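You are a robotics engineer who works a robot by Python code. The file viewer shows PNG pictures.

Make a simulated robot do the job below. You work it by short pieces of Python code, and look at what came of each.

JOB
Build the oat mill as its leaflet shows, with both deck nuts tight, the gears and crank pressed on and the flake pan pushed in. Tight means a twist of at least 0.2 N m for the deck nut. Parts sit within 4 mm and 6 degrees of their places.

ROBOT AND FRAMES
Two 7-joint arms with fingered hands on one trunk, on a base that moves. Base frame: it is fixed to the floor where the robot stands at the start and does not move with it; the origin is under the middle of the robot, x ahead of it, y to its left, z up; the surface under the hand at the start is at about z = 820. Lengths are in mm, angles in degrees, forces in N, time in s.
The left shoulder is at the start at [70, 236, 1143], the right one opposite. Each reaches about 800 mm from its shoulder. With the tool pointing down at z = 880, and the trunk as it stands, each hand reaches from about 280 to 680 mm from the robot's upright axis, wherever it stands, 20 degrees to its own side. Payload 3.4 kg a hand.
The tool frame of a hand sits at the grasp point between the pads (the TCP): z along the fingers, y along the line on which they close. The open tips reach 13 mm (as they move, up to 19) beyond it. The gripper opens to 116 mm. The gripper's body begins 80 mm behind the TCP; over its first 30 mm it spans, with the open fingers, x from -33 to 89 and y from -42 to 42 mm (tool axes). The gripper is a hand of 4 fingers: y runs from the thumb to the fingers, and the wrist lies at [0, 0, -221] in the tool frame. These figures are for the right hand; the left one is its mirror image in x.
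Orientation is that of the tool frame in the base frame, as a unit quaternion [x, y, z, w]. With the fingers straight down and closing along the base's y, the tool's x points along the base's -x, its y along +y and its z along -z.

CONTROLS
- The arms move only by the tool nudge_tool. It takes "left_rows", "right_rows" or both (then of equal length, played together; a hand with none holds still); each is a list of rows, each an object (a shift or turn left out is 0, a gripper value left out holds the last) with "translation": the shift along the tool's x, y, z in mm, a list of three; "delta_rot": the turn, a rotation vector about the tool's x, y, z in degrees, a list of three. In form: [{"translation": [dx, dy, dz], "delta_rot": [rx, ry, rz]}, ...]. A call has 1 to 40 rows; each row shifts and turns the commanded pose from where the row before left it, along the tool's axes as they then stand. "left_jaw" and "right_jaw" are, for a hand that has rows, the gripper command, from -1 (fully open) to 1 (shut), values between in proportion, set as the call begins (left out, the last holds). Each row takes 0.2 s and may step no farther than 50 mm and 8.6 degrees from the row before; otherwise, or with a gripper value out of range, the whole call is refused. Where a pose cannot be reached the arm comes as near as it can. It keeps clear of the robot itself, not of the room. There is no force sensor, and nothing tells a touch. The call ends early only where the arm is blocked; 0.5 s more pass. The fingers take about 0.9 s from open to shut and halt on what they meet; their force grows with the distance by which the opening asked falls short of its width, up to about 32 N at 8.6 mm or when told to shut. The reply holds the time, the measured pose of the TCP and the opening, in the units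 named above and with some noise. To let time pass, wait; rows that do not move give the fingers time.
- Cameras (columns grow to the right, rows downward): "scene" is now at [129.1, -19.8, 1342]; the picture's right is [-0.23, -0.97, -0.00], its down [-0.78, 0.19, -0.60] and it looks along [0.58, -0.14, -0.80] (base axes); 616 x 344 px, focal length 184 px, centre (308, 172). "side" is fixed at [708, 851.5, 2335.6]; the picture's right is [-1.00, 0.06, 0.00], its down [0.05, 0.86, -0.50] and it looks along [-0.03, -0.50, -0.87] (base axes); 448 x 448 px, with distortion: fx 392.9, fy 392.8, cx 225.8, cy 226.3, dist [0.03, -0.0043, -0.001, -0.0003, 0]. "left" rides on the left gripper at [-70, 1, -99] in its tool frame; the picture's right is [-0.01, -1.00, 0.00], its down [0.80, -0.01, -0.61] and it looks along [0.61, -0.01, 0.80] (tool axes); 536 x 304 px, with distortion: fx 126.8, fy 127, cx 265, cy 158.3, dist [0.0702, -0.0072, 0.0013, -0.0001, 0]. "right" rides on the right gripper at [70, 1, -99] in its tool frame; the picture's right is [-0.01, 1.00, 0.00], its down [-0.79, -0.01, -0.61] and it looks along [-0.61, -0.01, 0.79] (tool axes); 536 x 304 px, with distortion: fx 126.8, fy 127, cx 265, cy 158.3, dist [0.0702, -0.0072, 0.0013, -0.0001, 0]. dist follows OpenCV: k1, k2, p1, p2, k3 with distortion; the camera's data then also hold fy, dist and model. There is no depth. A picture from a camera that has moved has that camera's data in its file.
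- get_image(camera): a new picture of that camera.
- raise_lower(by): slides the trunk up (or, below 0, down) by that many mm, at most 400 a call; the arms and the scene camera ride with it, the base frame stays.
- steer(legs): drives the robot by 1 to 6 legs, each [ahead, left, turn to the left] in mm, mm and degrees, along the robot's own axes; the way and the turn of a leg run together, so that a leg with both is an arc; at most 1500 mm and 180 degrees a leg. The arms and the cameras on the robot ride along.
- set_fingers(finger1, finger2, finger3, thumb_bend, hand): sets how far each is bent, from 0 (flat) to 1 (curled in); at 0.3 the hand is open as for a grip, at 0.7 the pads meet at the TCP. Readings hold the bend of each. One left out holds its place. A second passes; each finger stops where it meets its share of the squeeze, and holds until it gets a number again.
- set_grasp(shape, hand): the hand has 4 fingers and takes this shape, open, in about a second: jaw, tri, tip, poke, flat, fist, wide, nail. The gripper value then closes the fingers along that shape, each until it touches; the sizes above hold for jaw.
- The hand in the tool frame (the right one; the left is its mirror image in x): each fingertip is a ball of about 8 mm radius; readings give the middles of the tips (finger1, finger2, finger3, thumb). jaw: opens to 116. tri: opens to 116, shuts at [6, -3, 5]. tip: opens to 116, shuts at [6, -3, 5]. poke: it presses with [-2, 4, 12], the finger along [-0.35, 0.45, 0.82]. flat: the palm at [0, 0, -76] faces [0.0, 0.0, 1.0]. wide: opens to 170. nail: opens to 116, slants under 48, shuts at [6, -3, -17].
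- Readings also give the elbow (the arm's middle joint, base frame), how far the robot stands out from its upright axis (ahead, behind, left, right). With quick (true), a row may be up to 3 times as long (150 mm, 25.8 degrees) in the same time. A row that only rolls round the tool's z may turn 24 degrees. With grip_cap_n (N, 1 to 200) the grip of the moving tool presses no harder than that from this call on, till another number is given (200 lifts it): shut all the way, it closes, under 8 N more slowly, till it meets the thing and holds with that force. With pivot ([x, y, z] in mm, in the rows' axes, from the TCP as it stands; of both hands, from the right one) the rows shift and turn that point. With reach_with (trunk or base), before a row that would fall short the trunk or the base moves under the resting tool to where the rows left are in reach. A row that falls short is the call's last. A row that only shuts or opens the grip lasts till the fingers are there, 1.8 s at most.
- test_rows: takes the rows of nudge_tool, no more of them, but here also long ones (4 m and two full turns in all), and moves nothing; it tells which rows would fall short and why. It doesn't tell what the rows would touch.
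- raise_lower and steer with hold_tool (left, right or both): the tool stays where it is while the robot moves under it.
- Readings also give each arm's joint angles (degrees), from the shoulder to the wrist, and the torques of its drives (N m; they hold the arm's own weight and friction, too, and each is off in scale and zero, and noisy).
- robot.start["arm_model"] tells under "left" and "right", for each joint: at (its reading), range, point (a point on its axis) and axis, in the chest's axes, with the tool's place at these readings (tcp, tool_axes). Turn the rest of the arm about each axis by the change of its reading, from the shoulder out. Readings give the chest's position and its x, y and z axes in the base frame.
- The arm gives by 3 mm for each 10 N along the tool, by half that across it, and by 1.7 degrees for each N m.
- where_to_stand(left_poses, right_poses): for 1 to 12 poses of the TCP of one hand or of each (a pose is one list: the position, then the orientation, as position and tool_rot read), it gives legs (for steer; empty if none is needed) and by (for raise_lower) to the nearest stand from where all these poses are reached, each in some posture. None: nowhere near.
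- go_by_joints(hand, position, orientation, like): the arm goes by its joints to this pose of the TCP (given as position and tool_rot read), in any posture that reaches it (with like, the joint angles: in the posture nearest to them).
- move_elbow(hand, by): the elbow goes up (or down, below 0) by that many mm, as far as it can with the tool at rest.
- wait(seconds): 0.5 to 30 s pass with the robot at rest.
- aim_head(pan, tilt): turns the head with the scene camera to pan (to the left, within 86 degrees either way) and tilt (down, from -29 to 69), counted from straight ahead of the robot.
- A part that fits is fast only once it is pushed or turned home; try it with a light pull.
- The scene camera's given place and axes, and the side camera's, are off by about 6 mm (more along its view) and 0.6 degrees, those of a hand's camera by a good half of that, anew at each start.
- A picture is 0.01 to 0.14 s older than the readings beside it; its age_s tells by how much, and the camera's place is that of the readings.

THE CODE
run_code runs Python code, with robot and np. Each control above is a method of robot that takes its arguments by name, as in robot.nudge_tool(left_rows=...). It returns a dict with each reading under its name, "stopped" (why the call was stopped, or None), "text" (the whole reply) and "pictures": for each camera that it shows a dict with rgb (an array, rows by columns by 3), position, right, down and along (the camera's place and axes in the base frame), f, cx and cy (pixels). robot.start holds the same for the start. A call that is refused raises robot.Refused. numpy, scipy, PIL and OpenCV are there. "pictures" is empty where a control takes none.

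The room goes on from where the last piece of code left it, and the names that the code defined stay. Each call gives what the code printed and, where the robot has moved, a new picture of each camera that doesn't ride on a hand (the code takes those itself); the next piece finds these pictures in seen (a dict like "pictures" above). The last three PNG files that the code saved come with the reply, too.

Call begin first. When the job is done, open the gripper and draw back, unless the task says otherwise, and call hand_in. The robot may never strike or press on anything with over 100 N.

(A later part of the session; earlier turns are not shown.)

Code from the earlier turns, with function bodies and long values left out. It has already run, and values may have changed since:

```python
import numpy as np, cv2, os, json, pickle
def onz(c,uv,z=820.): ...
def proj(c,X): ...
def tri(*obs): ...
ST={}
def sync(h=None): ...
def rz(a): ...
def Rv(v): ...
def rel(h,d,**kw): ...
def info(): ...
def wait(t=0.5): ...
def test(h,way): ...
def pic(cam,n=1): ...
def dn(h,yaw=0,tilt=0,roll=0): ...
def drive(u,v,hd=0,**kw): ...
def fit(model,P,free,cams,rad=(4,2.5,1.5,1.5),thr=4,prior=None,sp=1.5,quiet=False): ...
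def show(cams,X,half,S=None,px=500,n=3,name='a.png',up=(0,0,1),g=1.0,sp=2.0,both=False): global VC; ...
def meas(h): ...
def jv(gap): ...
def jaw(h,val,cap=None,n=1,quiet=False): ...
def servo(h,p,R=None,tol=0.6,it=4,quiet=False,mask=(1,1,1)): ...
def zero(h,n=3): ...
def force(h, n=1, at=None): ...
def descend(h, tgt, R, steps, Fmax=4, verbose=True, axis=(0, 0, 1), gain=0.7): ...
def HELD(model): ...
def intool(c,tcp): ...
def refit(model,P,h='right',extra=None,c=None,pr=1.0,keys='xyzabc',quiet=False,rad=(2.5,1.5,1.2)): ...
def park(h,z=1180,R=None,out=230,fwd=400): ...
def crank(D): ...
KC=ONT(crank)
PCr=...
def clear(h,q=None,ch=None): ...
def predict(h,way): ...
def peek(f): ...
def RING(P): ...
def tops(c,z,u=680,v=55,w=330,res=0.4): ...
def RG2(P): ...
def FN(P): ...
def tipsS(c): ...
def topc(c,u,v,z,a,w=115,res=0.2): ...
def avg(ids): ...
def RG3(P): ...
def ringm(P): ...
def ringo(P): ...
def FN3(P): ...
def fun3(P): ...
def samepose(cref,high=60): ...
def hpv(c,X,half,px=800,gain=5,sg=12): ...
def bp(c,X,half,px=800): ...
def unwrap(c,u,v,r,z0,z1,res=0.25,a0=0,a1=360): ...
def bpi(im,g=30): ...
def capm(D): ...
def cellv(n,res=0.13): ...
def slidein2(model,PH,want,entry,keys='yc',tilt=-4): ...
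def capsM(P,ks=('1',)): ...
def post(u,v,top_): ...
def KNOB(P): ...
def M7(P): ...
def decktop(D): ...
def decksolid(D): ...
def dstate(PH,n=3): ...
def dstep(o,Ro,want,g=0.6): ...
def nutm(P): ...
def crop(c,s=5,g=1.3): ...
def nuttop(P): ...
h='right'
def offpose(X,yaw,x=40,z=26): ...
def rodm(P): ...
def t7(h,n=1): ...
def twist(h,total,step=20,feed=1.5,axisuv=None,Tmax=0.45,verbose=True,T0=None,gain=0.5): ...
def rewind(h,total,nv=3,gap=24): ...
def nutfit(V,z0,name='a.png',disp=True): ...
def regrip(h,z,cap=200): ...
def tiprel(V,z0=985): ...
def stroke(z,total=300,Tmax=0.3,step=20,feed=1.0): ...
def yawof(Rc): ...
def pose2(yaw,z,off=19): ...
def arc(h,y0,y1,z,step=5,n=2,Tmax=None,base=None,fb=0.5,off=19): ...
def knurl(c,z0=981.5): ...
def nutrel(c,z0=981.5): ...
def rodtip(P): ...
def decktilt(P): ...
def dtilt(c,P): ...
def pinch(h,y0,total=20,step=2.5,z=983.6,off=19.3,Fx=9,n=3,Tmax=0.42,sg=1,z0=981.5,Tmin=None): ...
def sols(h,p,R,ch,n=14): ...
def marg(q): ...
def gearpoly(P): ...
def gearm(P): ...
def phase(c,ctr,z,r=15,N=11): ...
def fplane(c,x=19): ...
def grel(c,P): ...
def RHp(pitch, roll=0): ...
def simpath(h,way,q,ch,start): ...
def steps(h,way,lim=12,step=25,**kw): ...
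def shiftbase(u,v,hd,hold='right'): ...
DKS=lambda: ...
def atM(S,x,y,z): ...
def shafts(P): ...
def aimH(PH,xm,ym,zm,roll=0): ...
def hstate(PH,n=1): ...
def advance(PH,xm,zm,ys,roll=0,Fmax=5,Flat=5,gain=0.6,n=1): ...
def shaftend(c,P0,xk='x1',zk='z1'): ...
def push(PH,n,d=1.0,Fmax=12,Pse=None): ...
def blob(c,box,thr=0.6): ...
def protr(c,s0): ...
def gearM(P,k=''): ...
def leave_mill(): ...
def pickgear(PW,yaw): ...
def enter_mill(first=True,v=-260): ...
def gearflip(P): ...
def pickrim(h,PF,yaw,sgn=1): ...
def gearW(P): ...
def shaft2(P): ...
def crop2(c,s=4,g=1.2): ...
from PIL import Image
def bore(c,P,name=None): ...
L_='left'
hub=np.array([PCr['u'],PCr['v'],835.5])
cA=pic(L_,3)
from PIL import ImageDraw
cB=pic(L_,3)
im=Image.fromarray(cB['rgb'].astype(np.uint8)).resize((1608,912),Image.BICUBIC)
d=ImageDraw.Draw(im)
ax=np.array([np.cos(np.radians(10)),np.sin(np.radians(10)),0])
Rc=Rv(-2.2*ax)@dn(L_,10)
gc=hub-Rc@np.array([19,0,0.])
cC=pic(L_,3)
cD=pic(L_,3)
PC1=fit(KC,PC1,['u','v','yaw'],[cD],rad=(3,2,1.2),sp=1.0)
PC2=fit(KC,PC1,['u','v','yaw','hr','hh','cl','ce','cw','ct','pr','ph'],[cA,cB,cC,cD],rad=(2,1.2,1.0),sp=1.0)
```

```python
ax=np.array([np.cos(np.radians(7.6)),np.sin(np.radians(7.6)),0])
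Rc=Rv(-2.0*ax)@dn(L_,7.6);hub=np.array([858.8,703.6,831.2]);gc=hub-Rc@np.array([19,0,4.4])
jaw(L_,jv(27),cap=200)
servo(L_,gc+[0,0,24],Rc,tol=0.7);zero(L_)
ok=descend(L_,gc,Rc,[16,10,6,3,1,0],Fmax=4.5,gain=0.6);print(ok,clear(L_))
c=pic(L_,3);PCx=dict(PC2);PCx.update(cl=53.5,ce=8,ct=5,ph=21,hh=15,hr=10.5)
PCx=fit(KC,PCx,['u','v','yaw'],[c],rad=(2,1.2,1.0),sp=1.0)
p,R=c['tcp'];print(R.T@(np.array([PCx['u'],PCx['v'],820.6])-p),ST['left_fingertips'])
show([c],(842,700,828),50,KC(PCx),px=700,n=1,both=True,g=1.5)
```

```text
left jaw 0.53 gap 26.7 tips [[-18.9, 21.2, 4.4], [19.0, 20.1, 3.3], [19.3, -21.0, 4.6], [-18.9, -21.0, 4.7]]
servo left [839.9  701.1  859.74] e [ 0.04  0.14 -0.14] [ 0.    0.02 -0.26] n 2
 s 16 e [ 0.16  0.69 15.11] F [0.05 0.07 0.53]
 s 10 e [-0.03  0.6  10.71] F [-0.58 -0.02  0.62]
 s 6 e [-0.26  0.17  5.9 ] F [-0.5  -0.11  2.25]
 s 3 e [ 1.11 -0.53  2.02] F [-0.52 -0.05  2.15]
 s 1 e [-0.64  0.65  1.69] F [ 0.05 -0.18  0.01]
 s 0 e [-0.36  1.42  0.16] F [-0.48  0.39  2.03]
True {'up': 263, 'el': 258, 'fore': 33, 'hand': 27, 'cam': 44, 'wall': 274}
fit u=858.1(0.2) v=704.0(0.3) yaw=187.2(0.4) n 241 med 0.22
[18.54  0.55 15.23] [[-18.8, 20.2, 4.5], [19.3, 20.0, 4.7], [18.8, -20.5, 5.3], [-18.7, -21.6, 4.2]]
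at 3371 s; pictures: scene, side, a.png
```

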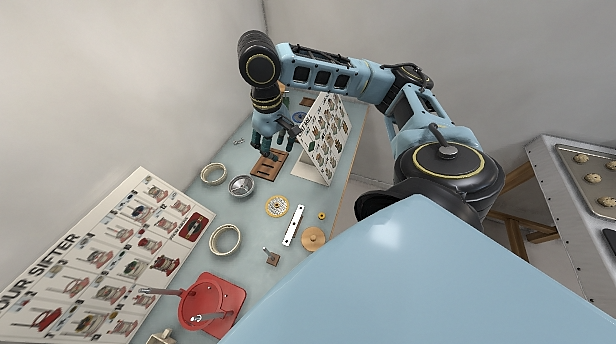

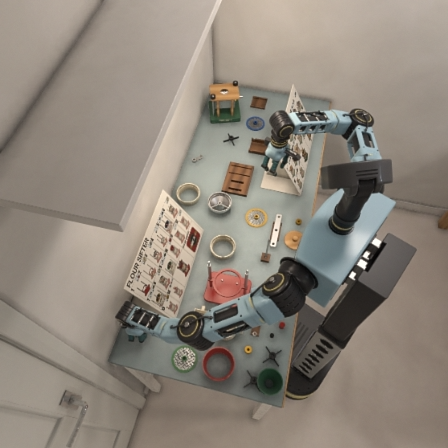

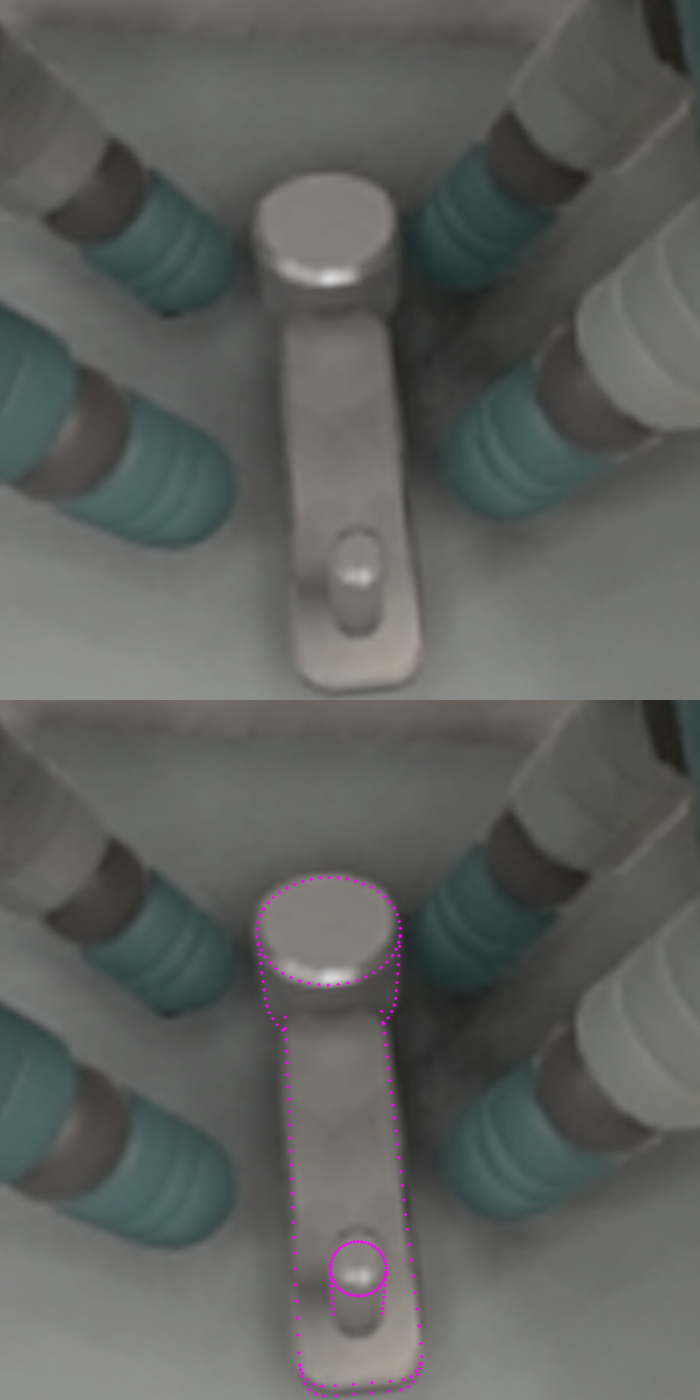

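```python
PC3=fit(KC,PCx,['u','v','yaw','hr','hh','cl','ce','cw','pr','ph'],[cC,cD,c],rad=(2,1.2,1.0),sp=1.0)
DC={k:PC3[k] for k in ['hr','hh','cl','ce','cw','ct','pr','ph']}
KCH=HELD(crank)
jaw(L_,1,cap=7);jaw(L_,1,cap=12)
m=meas(L_);PK=dict(DC);t=m[1].T@(np.array([PCx['u'],PCx['v'],820.6])-m[0]);PK.update(x=t[0],y=t[1],z=t[2],a=0,b=0,c=0,R0=m[1].T@rz(PCx['yaw']))
c0=pic(L_,2);PK=refit(KCH,PK,h=L_,c=c0,pr=2)
rel(L_,(0,0,7),step=3);wait(0.5)
c=pic(L_,2);PK=refit(KCH,PK,h=L_,c=c,pr=4,rad=(4,2.5,1.5,1.2));print(ST['left_fingertips'],force(L_))
show([intool(c0,c0['tcp']),intool(c,c['tcp'])],(-5,0,10),50,KCH(PK),px=600,n=2,both=True,g=1.5,up=(-1,0,0))
```

```text
fit u=856.7(1.2) v=703.6(0.2) yaw=187.6(0.3) hr=10.3(0.2) hh=17.0(1.6) cl=53.0(1.3) ce=7.1(0.6) cw=7.3(0.1) pr=2.3(0.1) ph=26.0(2.1) n 852 med 0.23
left jaw 1 gap 12.9 tips [[-18.7, 14.0, 5.4], [19.6, 18.6, 4.7], [19.7, -17.8, 3.7], [-19.9, -12.8, 5.1]]
left jaw 1 gap 13.1 tips [[-19.2, 10.7, 4.1], [19.1, 15.7, 5.0], [18.7, -16.5, 4.8], [-19.1, -10.9, 3.9]]
fit x=18.7(0.5) y=-0.4(0.4) z=16.5(0.5) a=-0.7(0.8) b=2.0(0.6) c=-0.2(0.5) n 162 med 0.26
fit x=20.1(0.6) y=-0.3(0.6) z=16.9(0.6) a=-1.7(0.9) b=5.1(0.8) c=0.2(0.6) n 167 med 0.31
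[[-18.7, 7.0, 1.8], [19.0, 15.6, 3.7], [19.4, -15.8, 3.4], [-18.9, -7.8, 1.9]] [ 0.11 -0.18  0.32]
at 3375 s; pictures: scene, side, a.png
```

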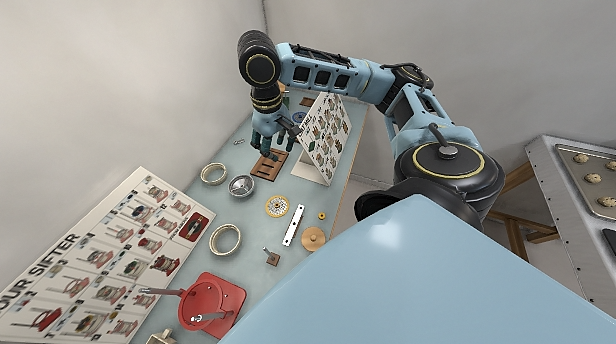

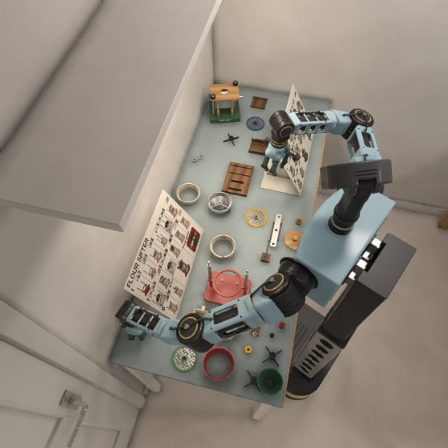

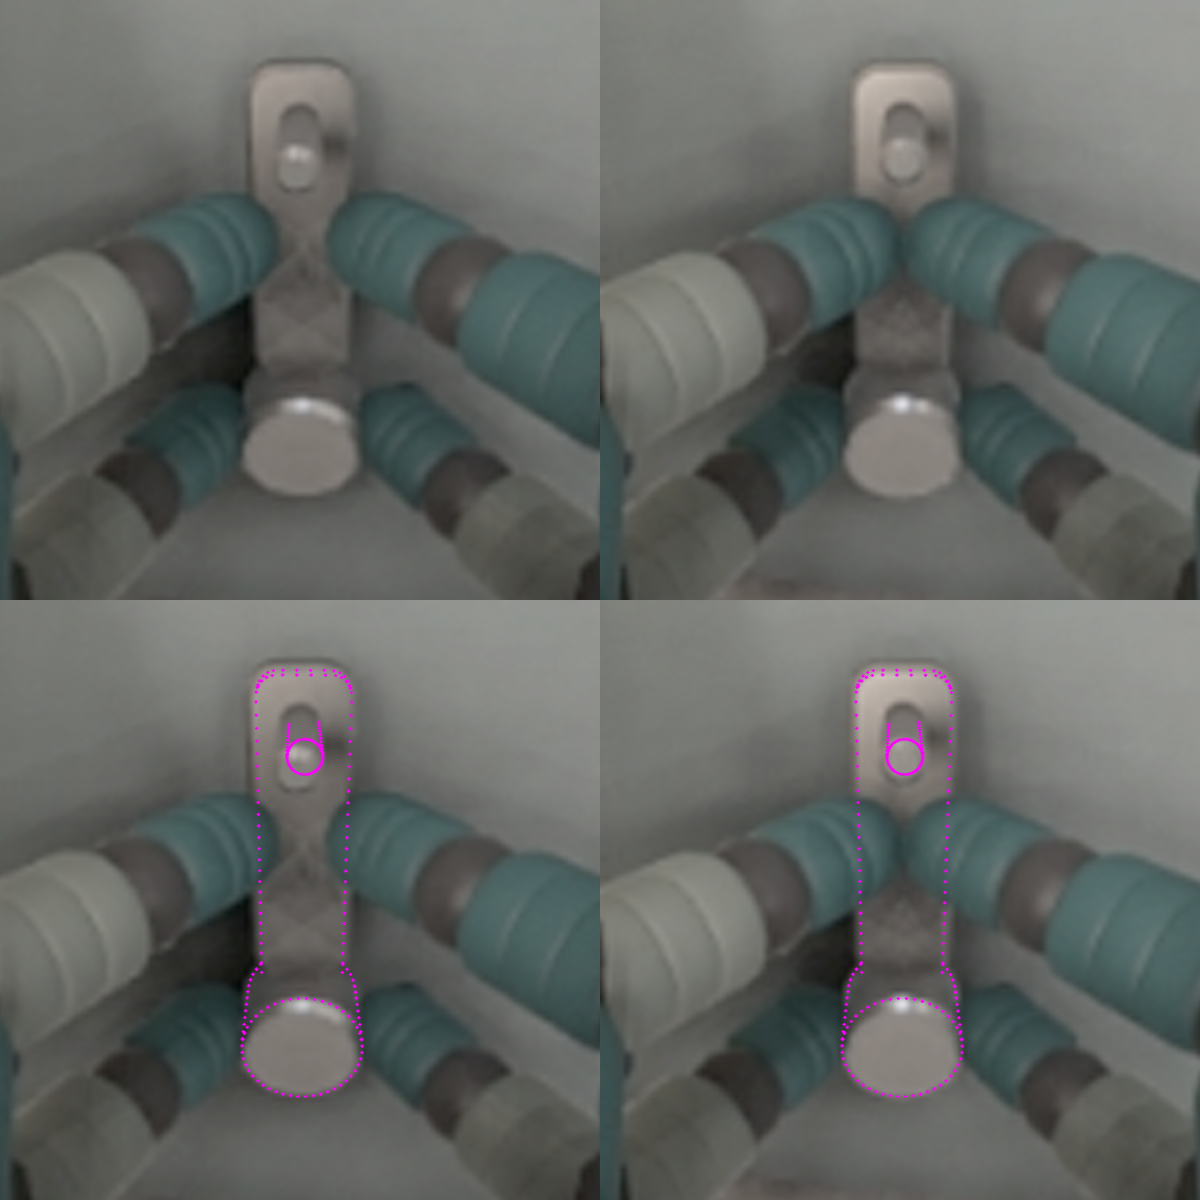

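```python
rel(L_,(0,0,10),step=3)
c=pic(L_,2);PK=refit(KCH,PK,h=L_,c=c,pr=5,rad=(4,2.5,1.5,1.2))
wait(3)
c2=pic(L_,2);PK=refit(KCH,PK,h=L_,c=c2,pr=5,rad=(4,2.5,1.5,1.2));print(ST['left_fingertips'],force(L_))
show([intool(c,c['tcp']),intool(c2,c2['tcp'])],(-5,0,10),50,KCH(PK),px=600,n=2,both=True,g=1.5,up=(-1,0,0))
```

```text
fit x=20.4(0.5) y=-0.0(0.5) z=17.1(0.6) a=-2.5(0.9) b=5.5(0.7) c=0.4(0.6) n 166 med 0.27
fit x=20.4(0.5) y=-0.0(0.6) z=17.1(0.6) a=-2.8(0.9) b=5.5(0.7) c=0.4(0.6) n 165 med 0.23
[[-18.7, 7.0, 1.8], [19.0, 15.6, 3.7], [19.4, -15.8, 3.4], [-18.9, -7.8, 1.9]] [ 0.03 -0.08 -0.2 ]
at 3379 s; pictures: scene, side, a.png
```

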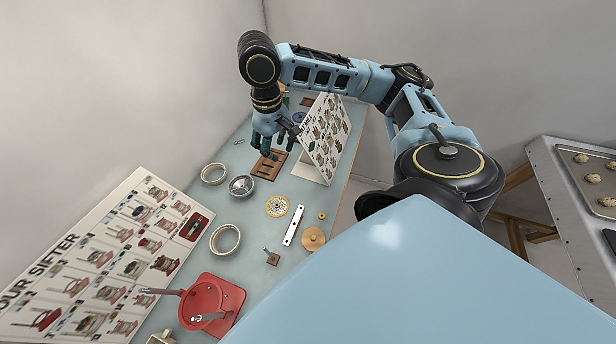

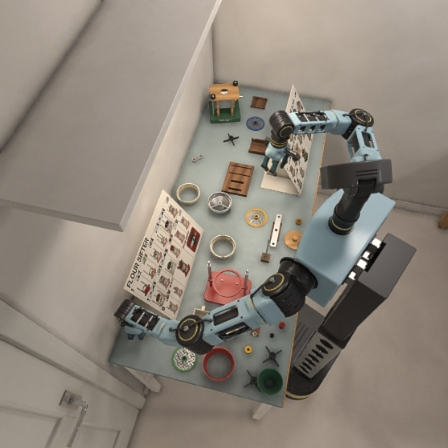

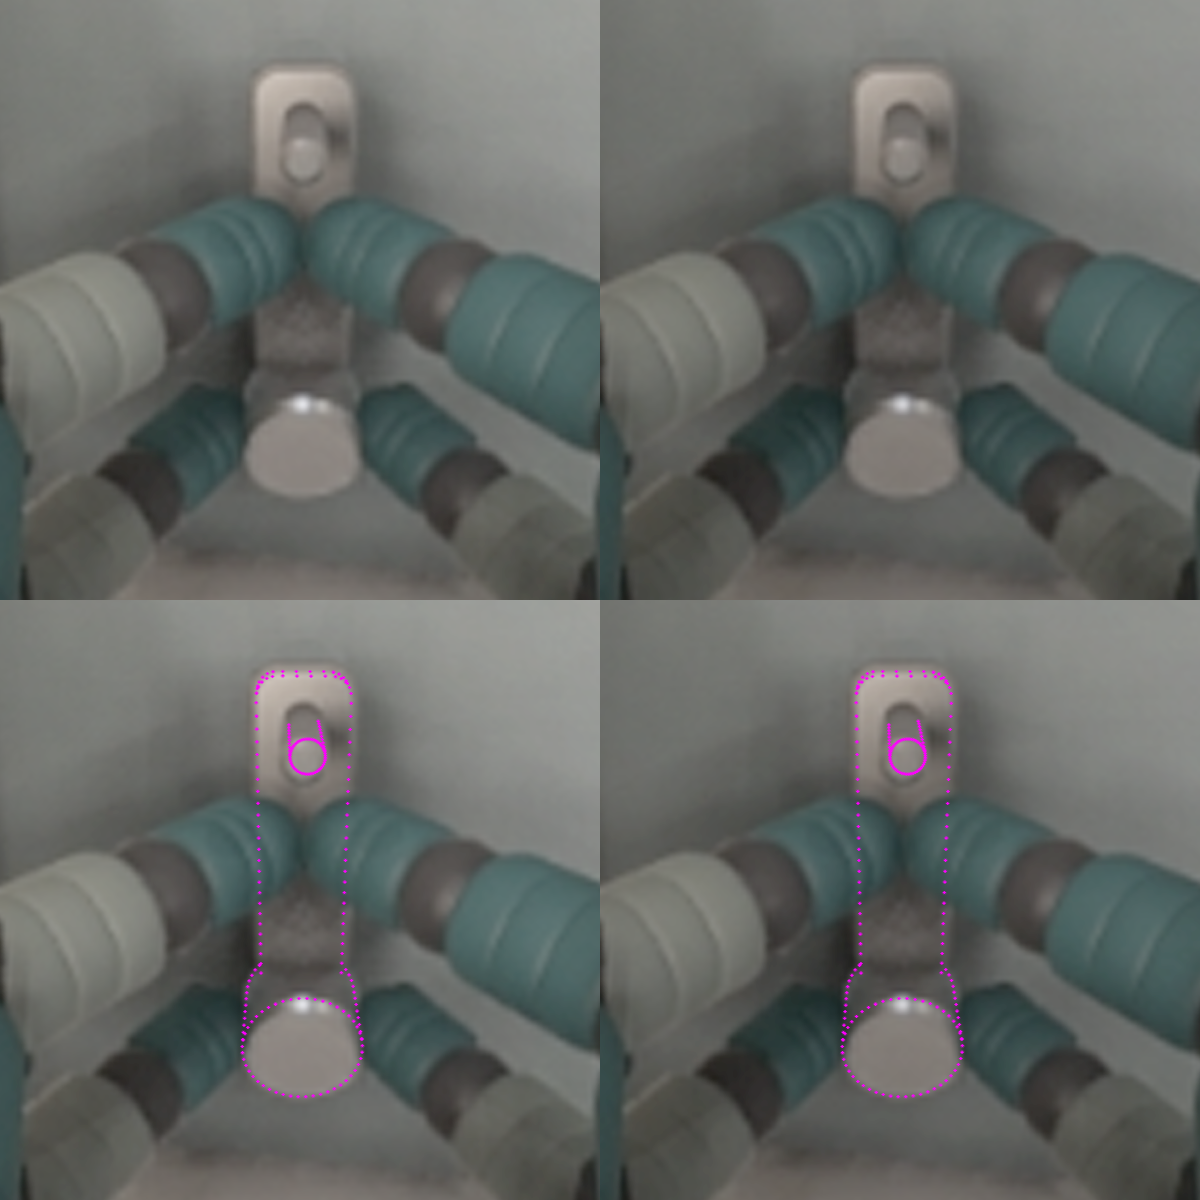

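```python
steps(L_,[(gc+[0,8,65],Rc),(gc+[-5,18,120],Rc),(np.array([800,735,1020.]),Rc),(np.array([760,730,1120.]),Rc),(np.array([700,680,1180.]),dn(L_,0))],lim=15,step=18)
c=pic(L_,1);PK=refit(KCH,PK,h=L_,c=c,pr=3)
steps(L_,[(np.array([657,496,1180.]),dn(L_,-25))],lim=15,step=20)
drive(150,400,0);
c=pic(L_,1);PK=refit(KCH,PK,h=L_,c=c,pr=3)
drive(150,110,0);info()
c=pic(L_,2);PK=refit(KCH,PK,h=L_,c=c,pr=3)
Image.fromarray(c['rgb'].astype(np.uint8)).resize((1608,912),Image.BICUBIC).save('a.png')
```

```text
[50.5, 61.6, -71.6, 59.2, 85.0, -65.5, -62.5] {'up': 287, 'el': 299, 'fore': 52, 'hand': 36, 'cam': 65, 'wall': 280} el [ 567.  789. 1251.]
[52.2, 70.5, -69.3, 71.6, 85.0, -70.2, -58.4] {'up': 296, 'el': 337, 'fore': 90, 'hand': 42, 'cam': 92, 'wall': 295} el [ 557.  822. 1276.]
[53.4, 82.5, -66.1, 86.7, 87.8, -76.2, -54.8] {'up': 298, 'el': 393, 'fore': 155, 'hand': 75, 'cam': 146, 'wall': 325} el [ 525.  857. 1312.]
[57.8, 94.6, -59.5, 102.5, 93.6, -86.7, -49.6] {'up': 298, 'el': 442, 'fore': 249, 'hand': 140, 'cam': 223, 'wall': 365} el [ 485.  881. 1350.]
[62.0, 97.4, -52.5, 119.0, 97.8, -96.1, -42.0] {'up': 298, 'el': 453, 'fore': 312, 'hand': 199, 'cam': 291, 'wall': 378} el [ 474.  884. 1363.]
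fit x=20.8(0.5) y=-0.2(0.3) z=17.0(0.7) a=-3.5(0.9) b=4.8(0.9) c=0.2(0.4) n 177 med 0.34
[73.1, 61.1, -59.4, 122.3, 91.6, -108.0, -31.3] {'up': 295, 'el': 307, 'fore': 292, 'hand': 164, 'cam': 216, 'wall': 257} el [ 594.  778. 1306.]
base [148.27 395.53   0.1 ]
fit x=21.3(0.4) y=-0.3(0.3) z=17.0(0.7) a=-3.2(0.9) b=4.8(0.6) c=0.3(0.4) n 176 med 0.28
base [150.71 111.03   0.6 ]
base [150.71 111.03   0.6 ] chest z 1340.3 travel [-846.0, 94.0] t 3396.3
left [ 545.83  343.99 1178.8 ] z [-0.007, 0.007, -1.0] x [1.0, -0.005, -0.007] elbow [ 369.97  577.85 1308.2 ] q [73.0, 61.2, -59.4, 122.3, 91.5, -108.0, -31.3] gap 13.1 jaw
right [ 550.2  -116.45 1170.61] z [0.003, -0.004, -1.0] x [-1.0, -0.003, -0.003] elbow [ 378.76 -348.06 1300.5 ] q [69.9, 60.5, -57.9, 122.6, 89.1, -107.4, -30.5] gap 29.4 jaw
fit x=19.4(0.6) y=-0.5(0.3) z=12.6(0.7) a=-1.2(0.8) b=3.1(0.7) c=0.3(0.4) n 155 med 0.26
at 3396 s; pictures: scene, side, a.png
```

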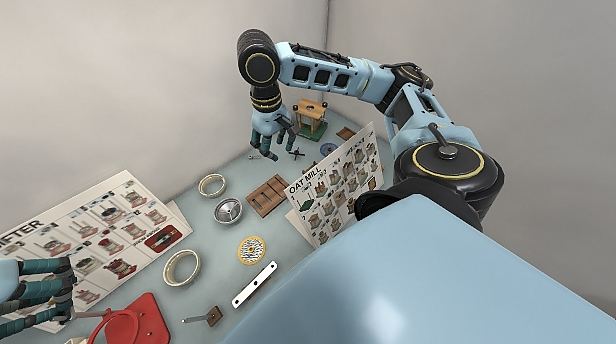

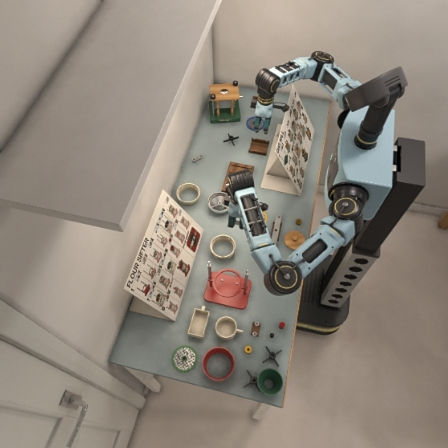

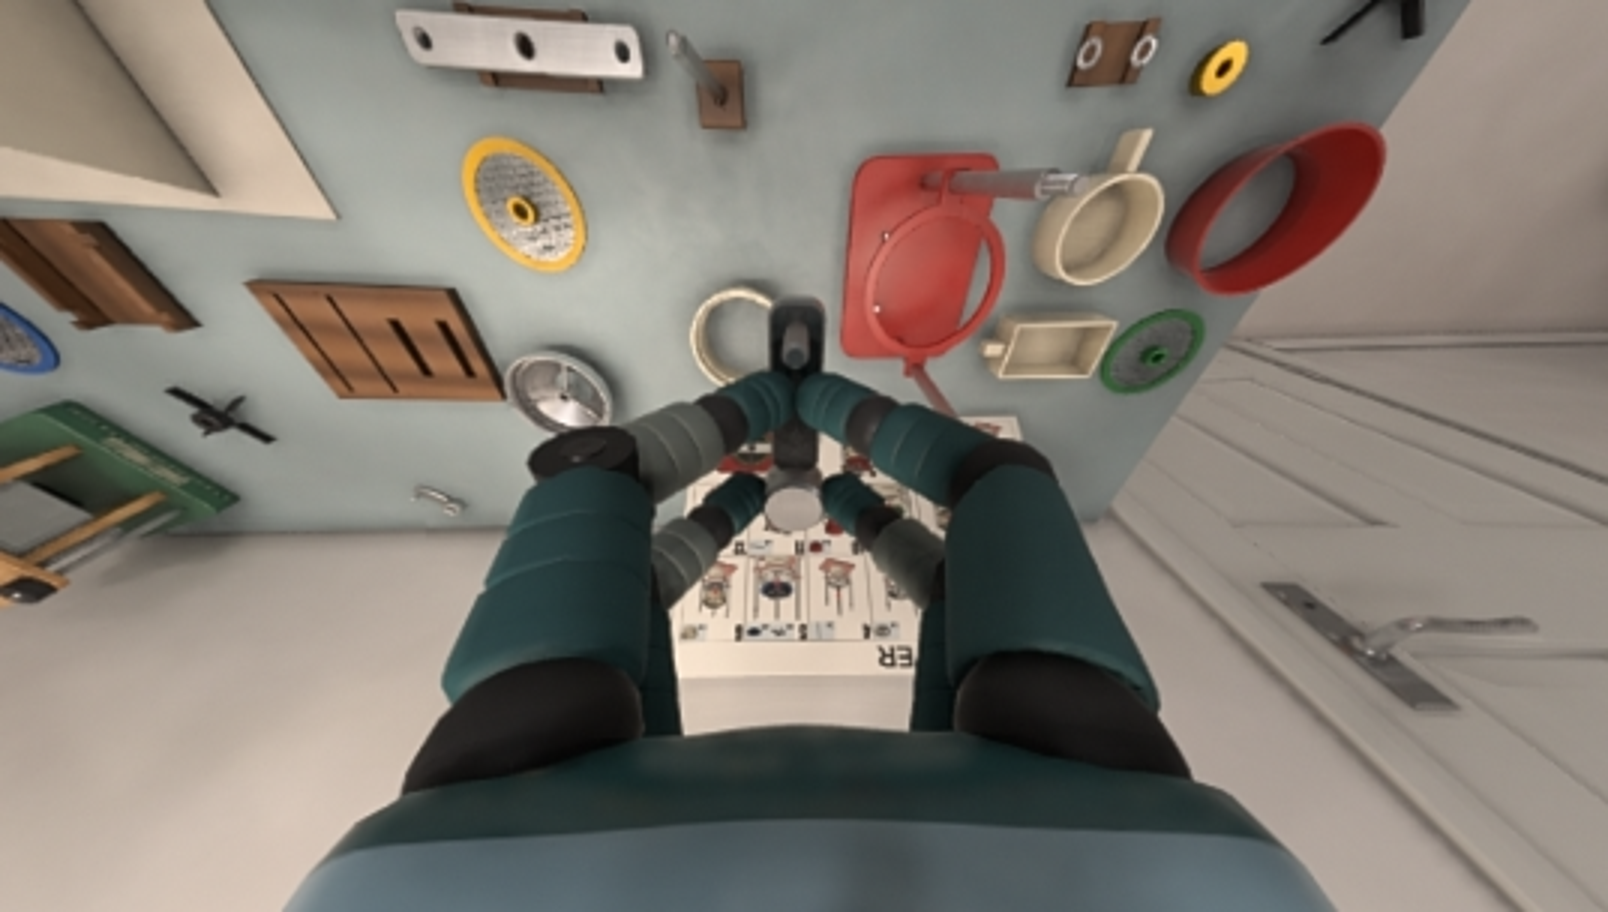

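```python
Rl=dn(L_,90);hubS=np.array([527,232,820.6]);gl=hubS-Rl@np.array([19.5,0,16.0]);print(gl)
way=[(np.array([540,260,1130.]),dn(L_,45)),(gl+[3,0,200],Rl),(gl+[0,0,100],Rl),(gl+[0,0,25],Rl)]
test(L_,way);predict(L_,way)
steps(L_,way,lim=15,step=20)
c=pic(L_,2);PK=refit(KCH,PK,h=L_,c=c,pr=3,rad=(4,2.5,1.5,1.2))
Image.fromarray(c['rgb'].astype(np.uint8)).resize((1608,912),Image.BICUBIC).save('a.png')
```

```text
[527.  212.5 836.6]
every row is in reach
predict True [ 46.  33. -85.  98.  50. -77.  68.] {'up': 89, 'el': 74, 'fore': 75, 'hand': 73, 'cam': 155, 'wall': 428}
[73.0, 47.9, -69.4, 122.7, 84.3, -102.5, 26.8] {'up': 197, 'el': 182, 'fore': 203, 'hand': 201, 'cam': 239, 'wall': 434} el [ 417.  533. 1289.]
[62.7, 39.3, -77.0, 118.5, 69.2, -95.3, 75.5] {'up': 139, 'el': 124, 'fore': 144, 'hand': 130, 'cam': 197, 'wall': 424} el [ 427.  497. 1241.]
[53.6, 38.1, -83.7, 110.6, 57.5, -84.4, 72.1] {'up': 112, 'el': 97, 'fore': 101, 'hand': 72, 'cam': 157, 'wall': 442} el [ 406.  497. 1203.]
[48.5, 33.3, -88.8, 98.9, 51.2, -75.1, 69.7] {'up': 90, 'el': 75, 'fore': 76, 'hand': 69, 'cam': 153, 'wall': 449} el [ 402.  475. 1180.]
fit x=22.3(0.4) y=-0.2(0.3) z=18.3(0.7) a=-1.9(0.9) b=3.5(0.6) c=0.3(0.4) n 161 med 0.2
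at 3404 s; pictures: scene, side, a.png
```

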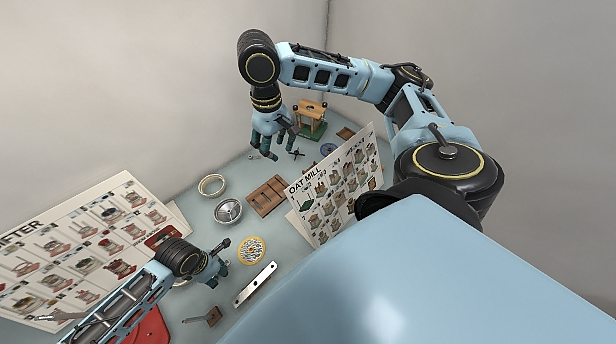

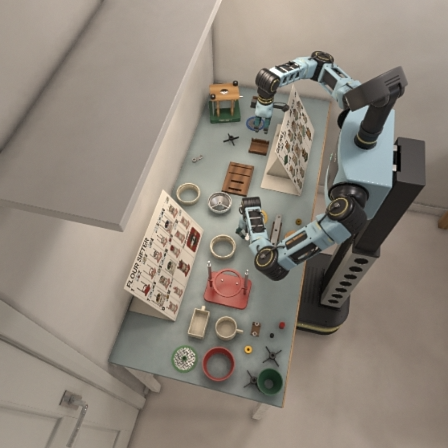

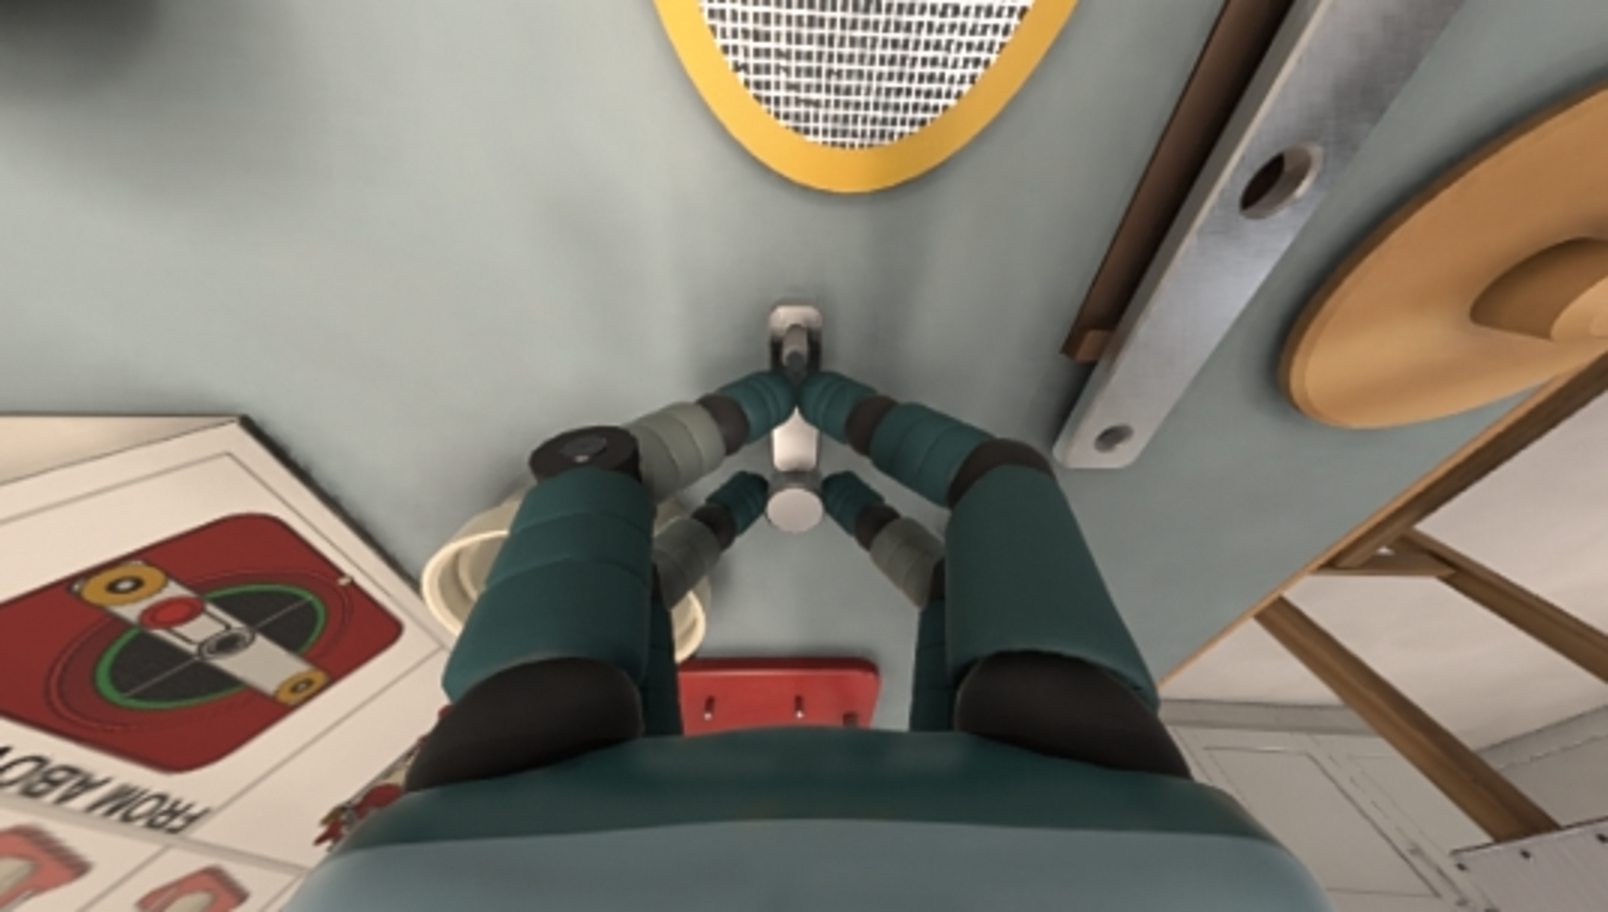

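```python
def putdown2(h,g,R,gap,cap,hover=14,Ft=2.5,below=4,rise=60,minz=None):
    g=np.array(g,float);servo(h,g+[0,0,hover],R,tol=1.3,quiet=True);rel(h,(0,0,-3),step=3);zero(h)
    while True:
        m=meas(h);s=m[0][2]-g[2];F=force(h)
        print('s %.1f'%s,F)
        if (F[2]>Ft and s<4) or F[2]>8 or s<-below: break
        rel(h,(0,0,-max(1.3,min(4,s-3))),step=2,tol=15)
    rel(h,(0,0,min(1.5,max(0,(F[2]-1.5)/3.3))),step=2,tol=15)
    jaw(h,jv(gap),cap=cap,n=3,quiet=True);wait(0.8);print(ST[h+'_fingertips'])
    rel(h,(0,0,15),step=5,tol=15);rel(h,(0,0,rise-15),step=20,tol=15)
putdown2(L_,gl,Rl,34,12,rise=55,below=1.5)
c=pic(L_,3)
PC4=dict(PC3);PC4.update(u=527,v=235,yaw=270,hh=16,pr=3,ph=24,ce=7.5,cl=53.5,ct=5)
PC4=fit(KC,PC4,['u','v','yaw'],[c],rad=(5,3,2,1.2),sp=1.0);cams=[c]
show([c],(527,210,828),55,KC(PC4),px=600,n=1,both=True)
```

```text
s 11.2 [ 0.11 -0.28 -0.52]
s 6.1 [-0.26  0.37  1.32]
s 3.0 [ 0.35 -0.04 -0.19]
s 2.3 [0.23 0.11 1.89]
s 1.8 [-0.2  -0.32  3.83]
[[-19.2, 24.5, 3.9], [19.5, 25.4, 5.4], [19.0, -24.8, 4.2], [-19.8, -25.1, 5.3]]
fit u=526.1(0.4) v=233.8(0.3) yaw=271.2(0.6) n 299 med 0.25
at 3414 s; pictures: scene, side, a.png
```

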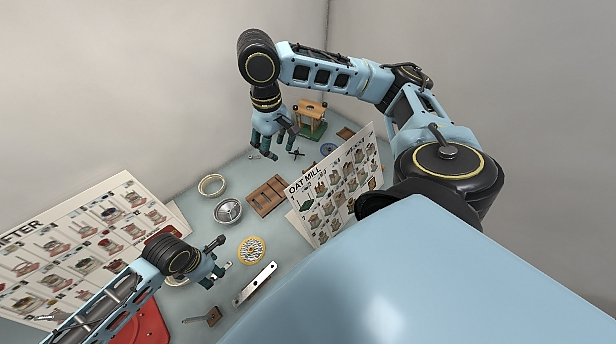

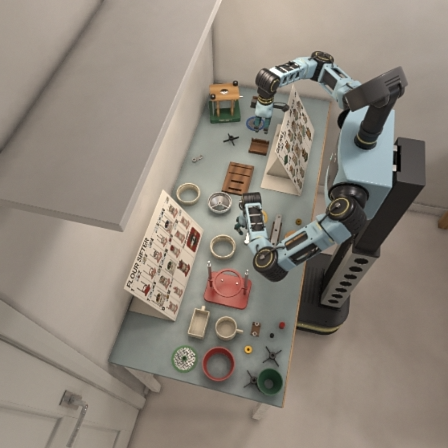

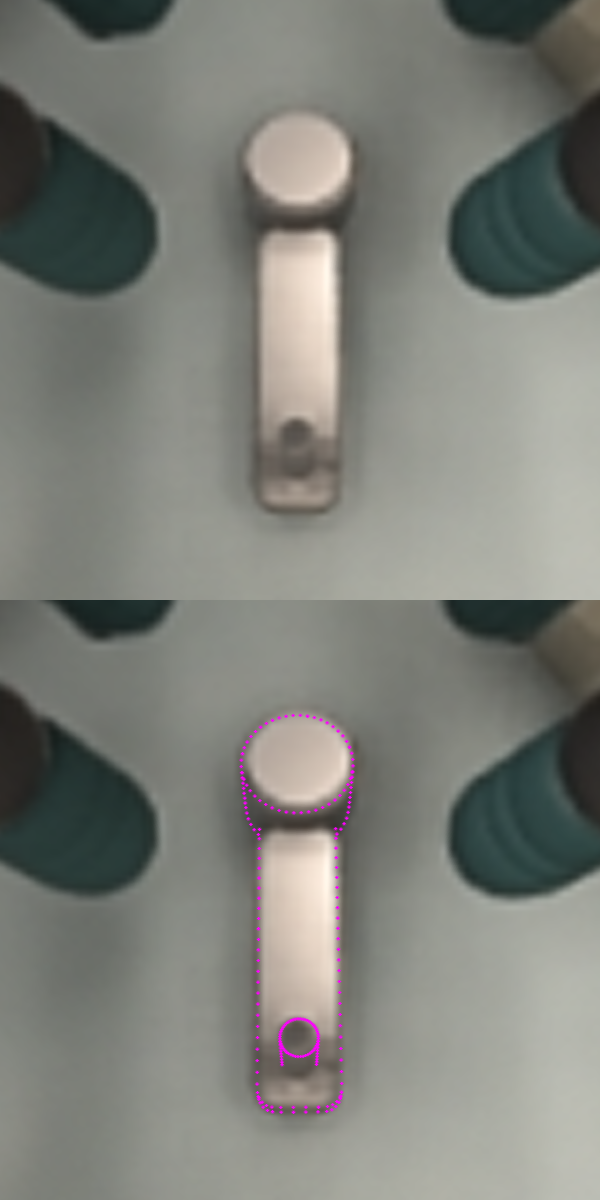

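```python
steps(L_,[(np.array([540,212,915.]),Rl),(np.array([585,205,905.]),dn(L_,135))],lim=15,step=20,jaw=jv(60))
cams.append(pic(L_,3))
steps(L_,[(np.array([595,205,905.]),dn(L_,180))],lim=15,step=20)
cams.append(pic(L_,3))
steps(L_,[(np.array([560,205,915.]),dn(L_,120)),(np.array([535,150,905.]),dn(L_,90))],lim=15,step=20)
cams.append(pic(L_,3))
PC5=fit(KC,PC4,['u','v','yaw','hr','hh','cl','ce','cw','ct','pr','ph'],cams,rad=(2.5,1.5,1.2,1.0),sp=1.0)
show(cams,(527,210,828),48,KC(PC5),px=450,n=4,both=True)
```

```text
[53.2, 35.7, -85.4, 104.5, 56.9, -81.0, 69.8] {'up': 103, 'el': 88, 'fore': 93, 'hand': 81, 'cam': 163, 'wall': 439} el [ 411.  485. 1199.]
[49.6, 29.1, -77.8, 91.8, 55.0, -82.3, 105.7] {'up': 84, 'el': 69, 'fore': 83, 'hand': 123, 'cam': 154, 'wall': 435} el [ 418.  457. 1180.]
[45.0, 26.2, -70.2, 88.8, 50.7, -86.2, 146.8] {'up': 78, 'el': 63, 'fore': 80, 'hand': 133, 'cam': 115, 'wall': 442} el [ 411.  444. 1167.]
[50.0, 32.1, -80.0, 99.6, 54.2, -83.6, 96.0] {'up': 92, 'el': 77, 'fore': 89, 'hand': 101, 'cam': 198, 'wall': 439} el [ 411.  469. 1188.]
[52.9, 23.8, -86.8, 97.2, 54.9, -82.6, 74.1] {'up': 86, 'el': 71, 'fore': 95, 'hand': 122, 'cam': 143, 'wall': 422} el [ 430.  433. 1184.]
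fit u=526.5(0.3) v=235.5(0.5) yaw=270.6(0.4) hr=9.7(0.2) hh=14.3(0.9) cl=55.1(0.7) ce=7.9(0.5) cw=6.9(0.1) ct=6.8(0.5) pr=3.0(0.2) ph=21.3(0.9) n 1057 med 0.2
at 3422 s; pictures: scene, side, a.png
```

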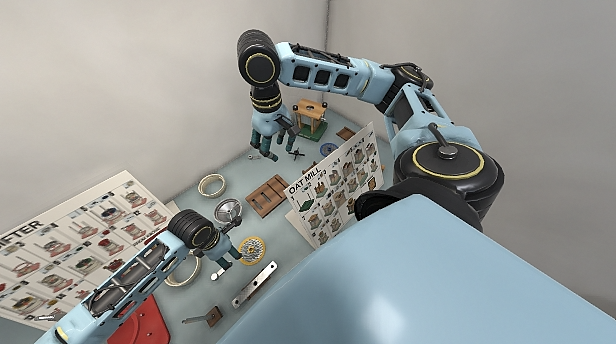

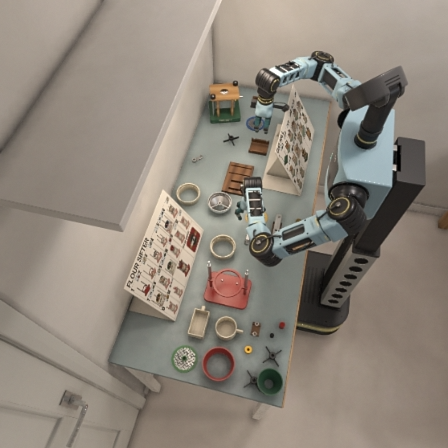

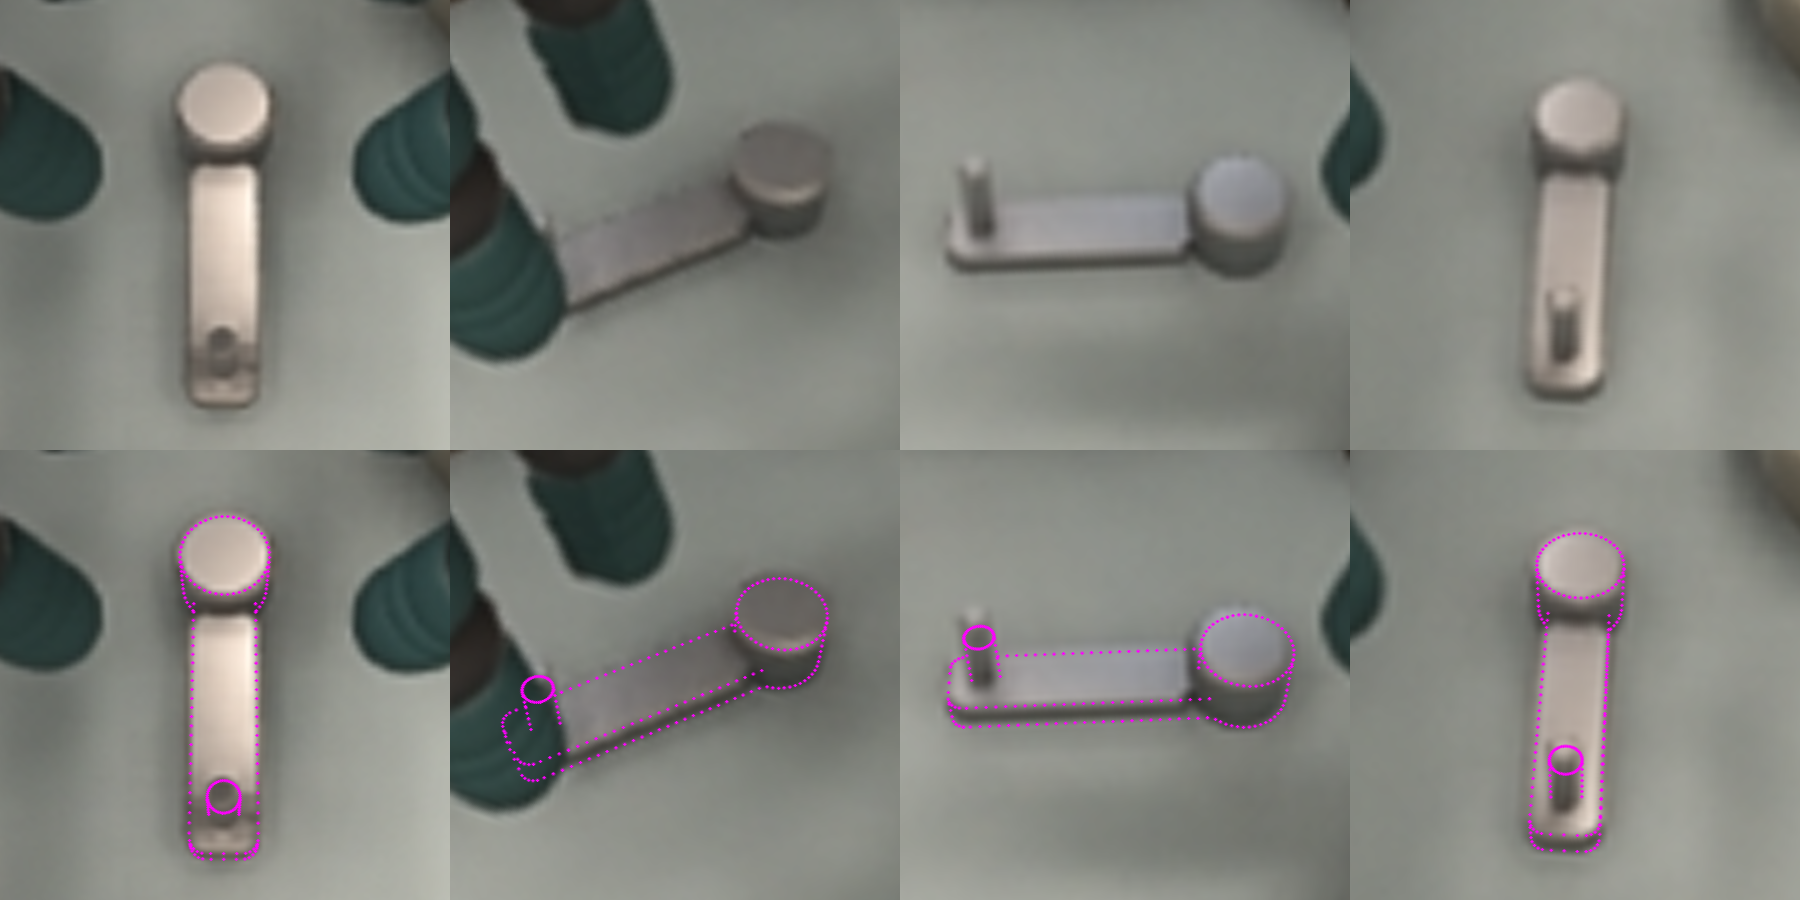

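```python
PC5.update(ph=25.5,ct=6,hh=15.3,hr=10)
PC5=fit(KC,PC5,['u','v','yaw','hr','hh','cl','ce','cw','ct','ph'],cams,rad=(1.5,1.2,1.0),sp=1.0)
DC={k:PC5[k] for k in ['hr','hh','cl','ce','cw','ct','pr','ph']}
steps(L_,[(np.array([540,190,1000.]),Rl),(np.array([545,280,1150.]),dn(L_,40))],lim=15,step=30,jaw=jv(46))
park(L_,1200,out=300);sync()
def crankR(yaw_arm,pitch=5): return dn(h,yaw_arm-360)@Rv([0,-pitch,0])
Rr=crankR(PC5['yaw']);print(Rr)
gr=np.array([PC5['u'],PC5['v'],831.3])-Rr@np.array([21,0,4.4]);print(gr)
way=[(np.array([550,50,1170.]),dn(h,-45)),(gr+[10,-30,250],Rr),(gr+[5,0,120],Rr),(gr+[0,0,45],Rr)]
test(h,way);predict(h,way+[(gr,Rr)])
```

```text
fit u=526.5(0.3) v=235.7(0.5) yaw=270.6(0.4) hr=9.7(0.2) hh=13.9(0.9) cl=56.2(0.6) ce=7.1(0.5) cw=6.9(0.1) ct=6.9(0.5) ph=28.3(0.7) n 1107 med 0.19
[60.1, 33.5, -79.9, 110.7, 64.6, -91.9, 73.8] {'up': 118, 'el': 103, 'fore': 125, 'hand': 124, 'cam': 172, 'wall': 418} el [ 432.  479. 1223.]
[74.6, 51.7, -68.2, 123.4, 86.9, -103.3, 19.4] {'up': 215, 'el': 200, 'fore': 219, 'hand': 209, 'cam': 248, 'wall': 444} el [ 409.  550. 1299.]
[[-0.01  1.    0.  ]
 [ 1.    0.01 -0.09]
 [-0.09  0.   -1.  ]]
[526.73 215.18 837.51]
every row is in reach
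predict True [ 50. -14. -96.  50.  55. -75.  73.] {'up': 53, 'el': 38, 'fore': 61, 'hand': 63, 'cam': 76, 'wall': 324}
at 3428 s; pictures: scene, side
```

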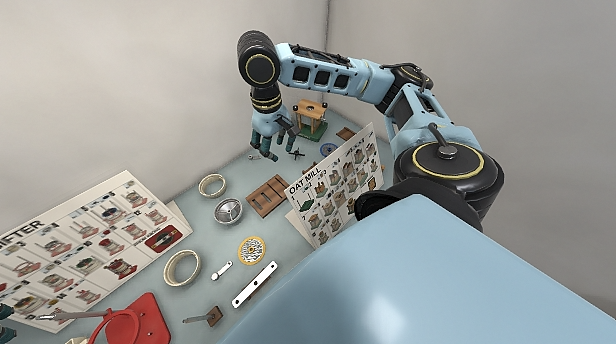

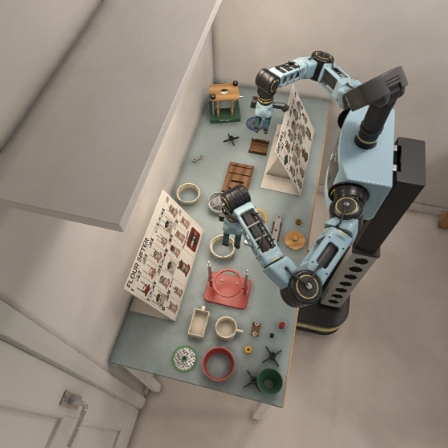

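```python
drive(150,210,0)
way=[(np.array([550,100,1170.]),dn(h,-45)),(gr+[10,-20,250],Rr),(gr+[5,0,120],Rr),(gr+[0,0,45],Rr)]
test(h,way);predict(h,way+[(gr,Rr)])
steps(h,way,lim=15,step=25,jaw=jv(27),cap=200)
servo(h,gr+[0,0,35],Rr,tol=0.7);zero(h)
c=pic(h,3)
PC6=fit(KC,PC5,['u','v','yaw'],[c],rad=(2.5,1.5,1.0),sp=1.0)
PC7=fit(KC,PC5,['u','v','yaw','hr','hh','cl','ce','cw','ct','ph'],cams+[c],rad=(1.5,1.2,1.0),sp=1.0)
show([c],(527,212,828),50,KC(PC6),px=650,n=1,both=True)
```

```text
base [149.5  208.95   0.3 ]
every row is in reach
predict True [ 50.   9. -93.  76.  51. -78.  75.] {'up': 38, 'el': 23, 'fore': 46, 'hand': 63, 'cam': 76, 'wall': 377}
[82.6, 40.2, -72.9, 117.1, 90.1, -103.5, 31.5] {'up': 179, 'el': 164, 'fore': 189, 'hand': 199, 'cam': 271, 'wall': 401} el [ 452. -179. 1320.]
[76.6, 19.3, -83.2, 106.0, 77.7, -100.6, 85.1] {'up': 142, 'el': 127, 'fore': 152, 'hand': 176, 'cam': 200, 'wall': 367} el [ 485.  -86. 1286.]
[65.9, 13.9, -94.2, 95.0, 64.8, -87.4, 83.4] {'up': 87, 'el': 72, 'fore': 96, 'hand': 78, 'cam': 97, 'wall': 380} el [ 470.  -61. 1228.]
[60.1, 10.7, -99.4, 85.1, 59.9, -79.1, 81.0] {'up': 61, 'el': 46, 'fore': 69, 'hand': 63, 'cam': 75, 'wall': 393} el [ 459.  -48. 1201.]
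servo right [525.66 214.69 872.13] e [1.07 0.49 0.39] [ 0.26 -0.15  0.34] n 4
fit u=525.4(0.2) v=234.5(0.3) yaw=270.3(0.4) n 238 med 0.14
fit u=526.4(0.2) v=235.8(0.3) yaw=270.4(0.3) hr=9.9(0.2) hh=13.8(0.5) cl=56.1(0.4) ce=7.2(0.4) cw=6.8(0.1) ct=6.4(0.5) ph=27.5(0.7) n 1328 med 0.2
at 3442 s; pictures: scene, side, a.png
```

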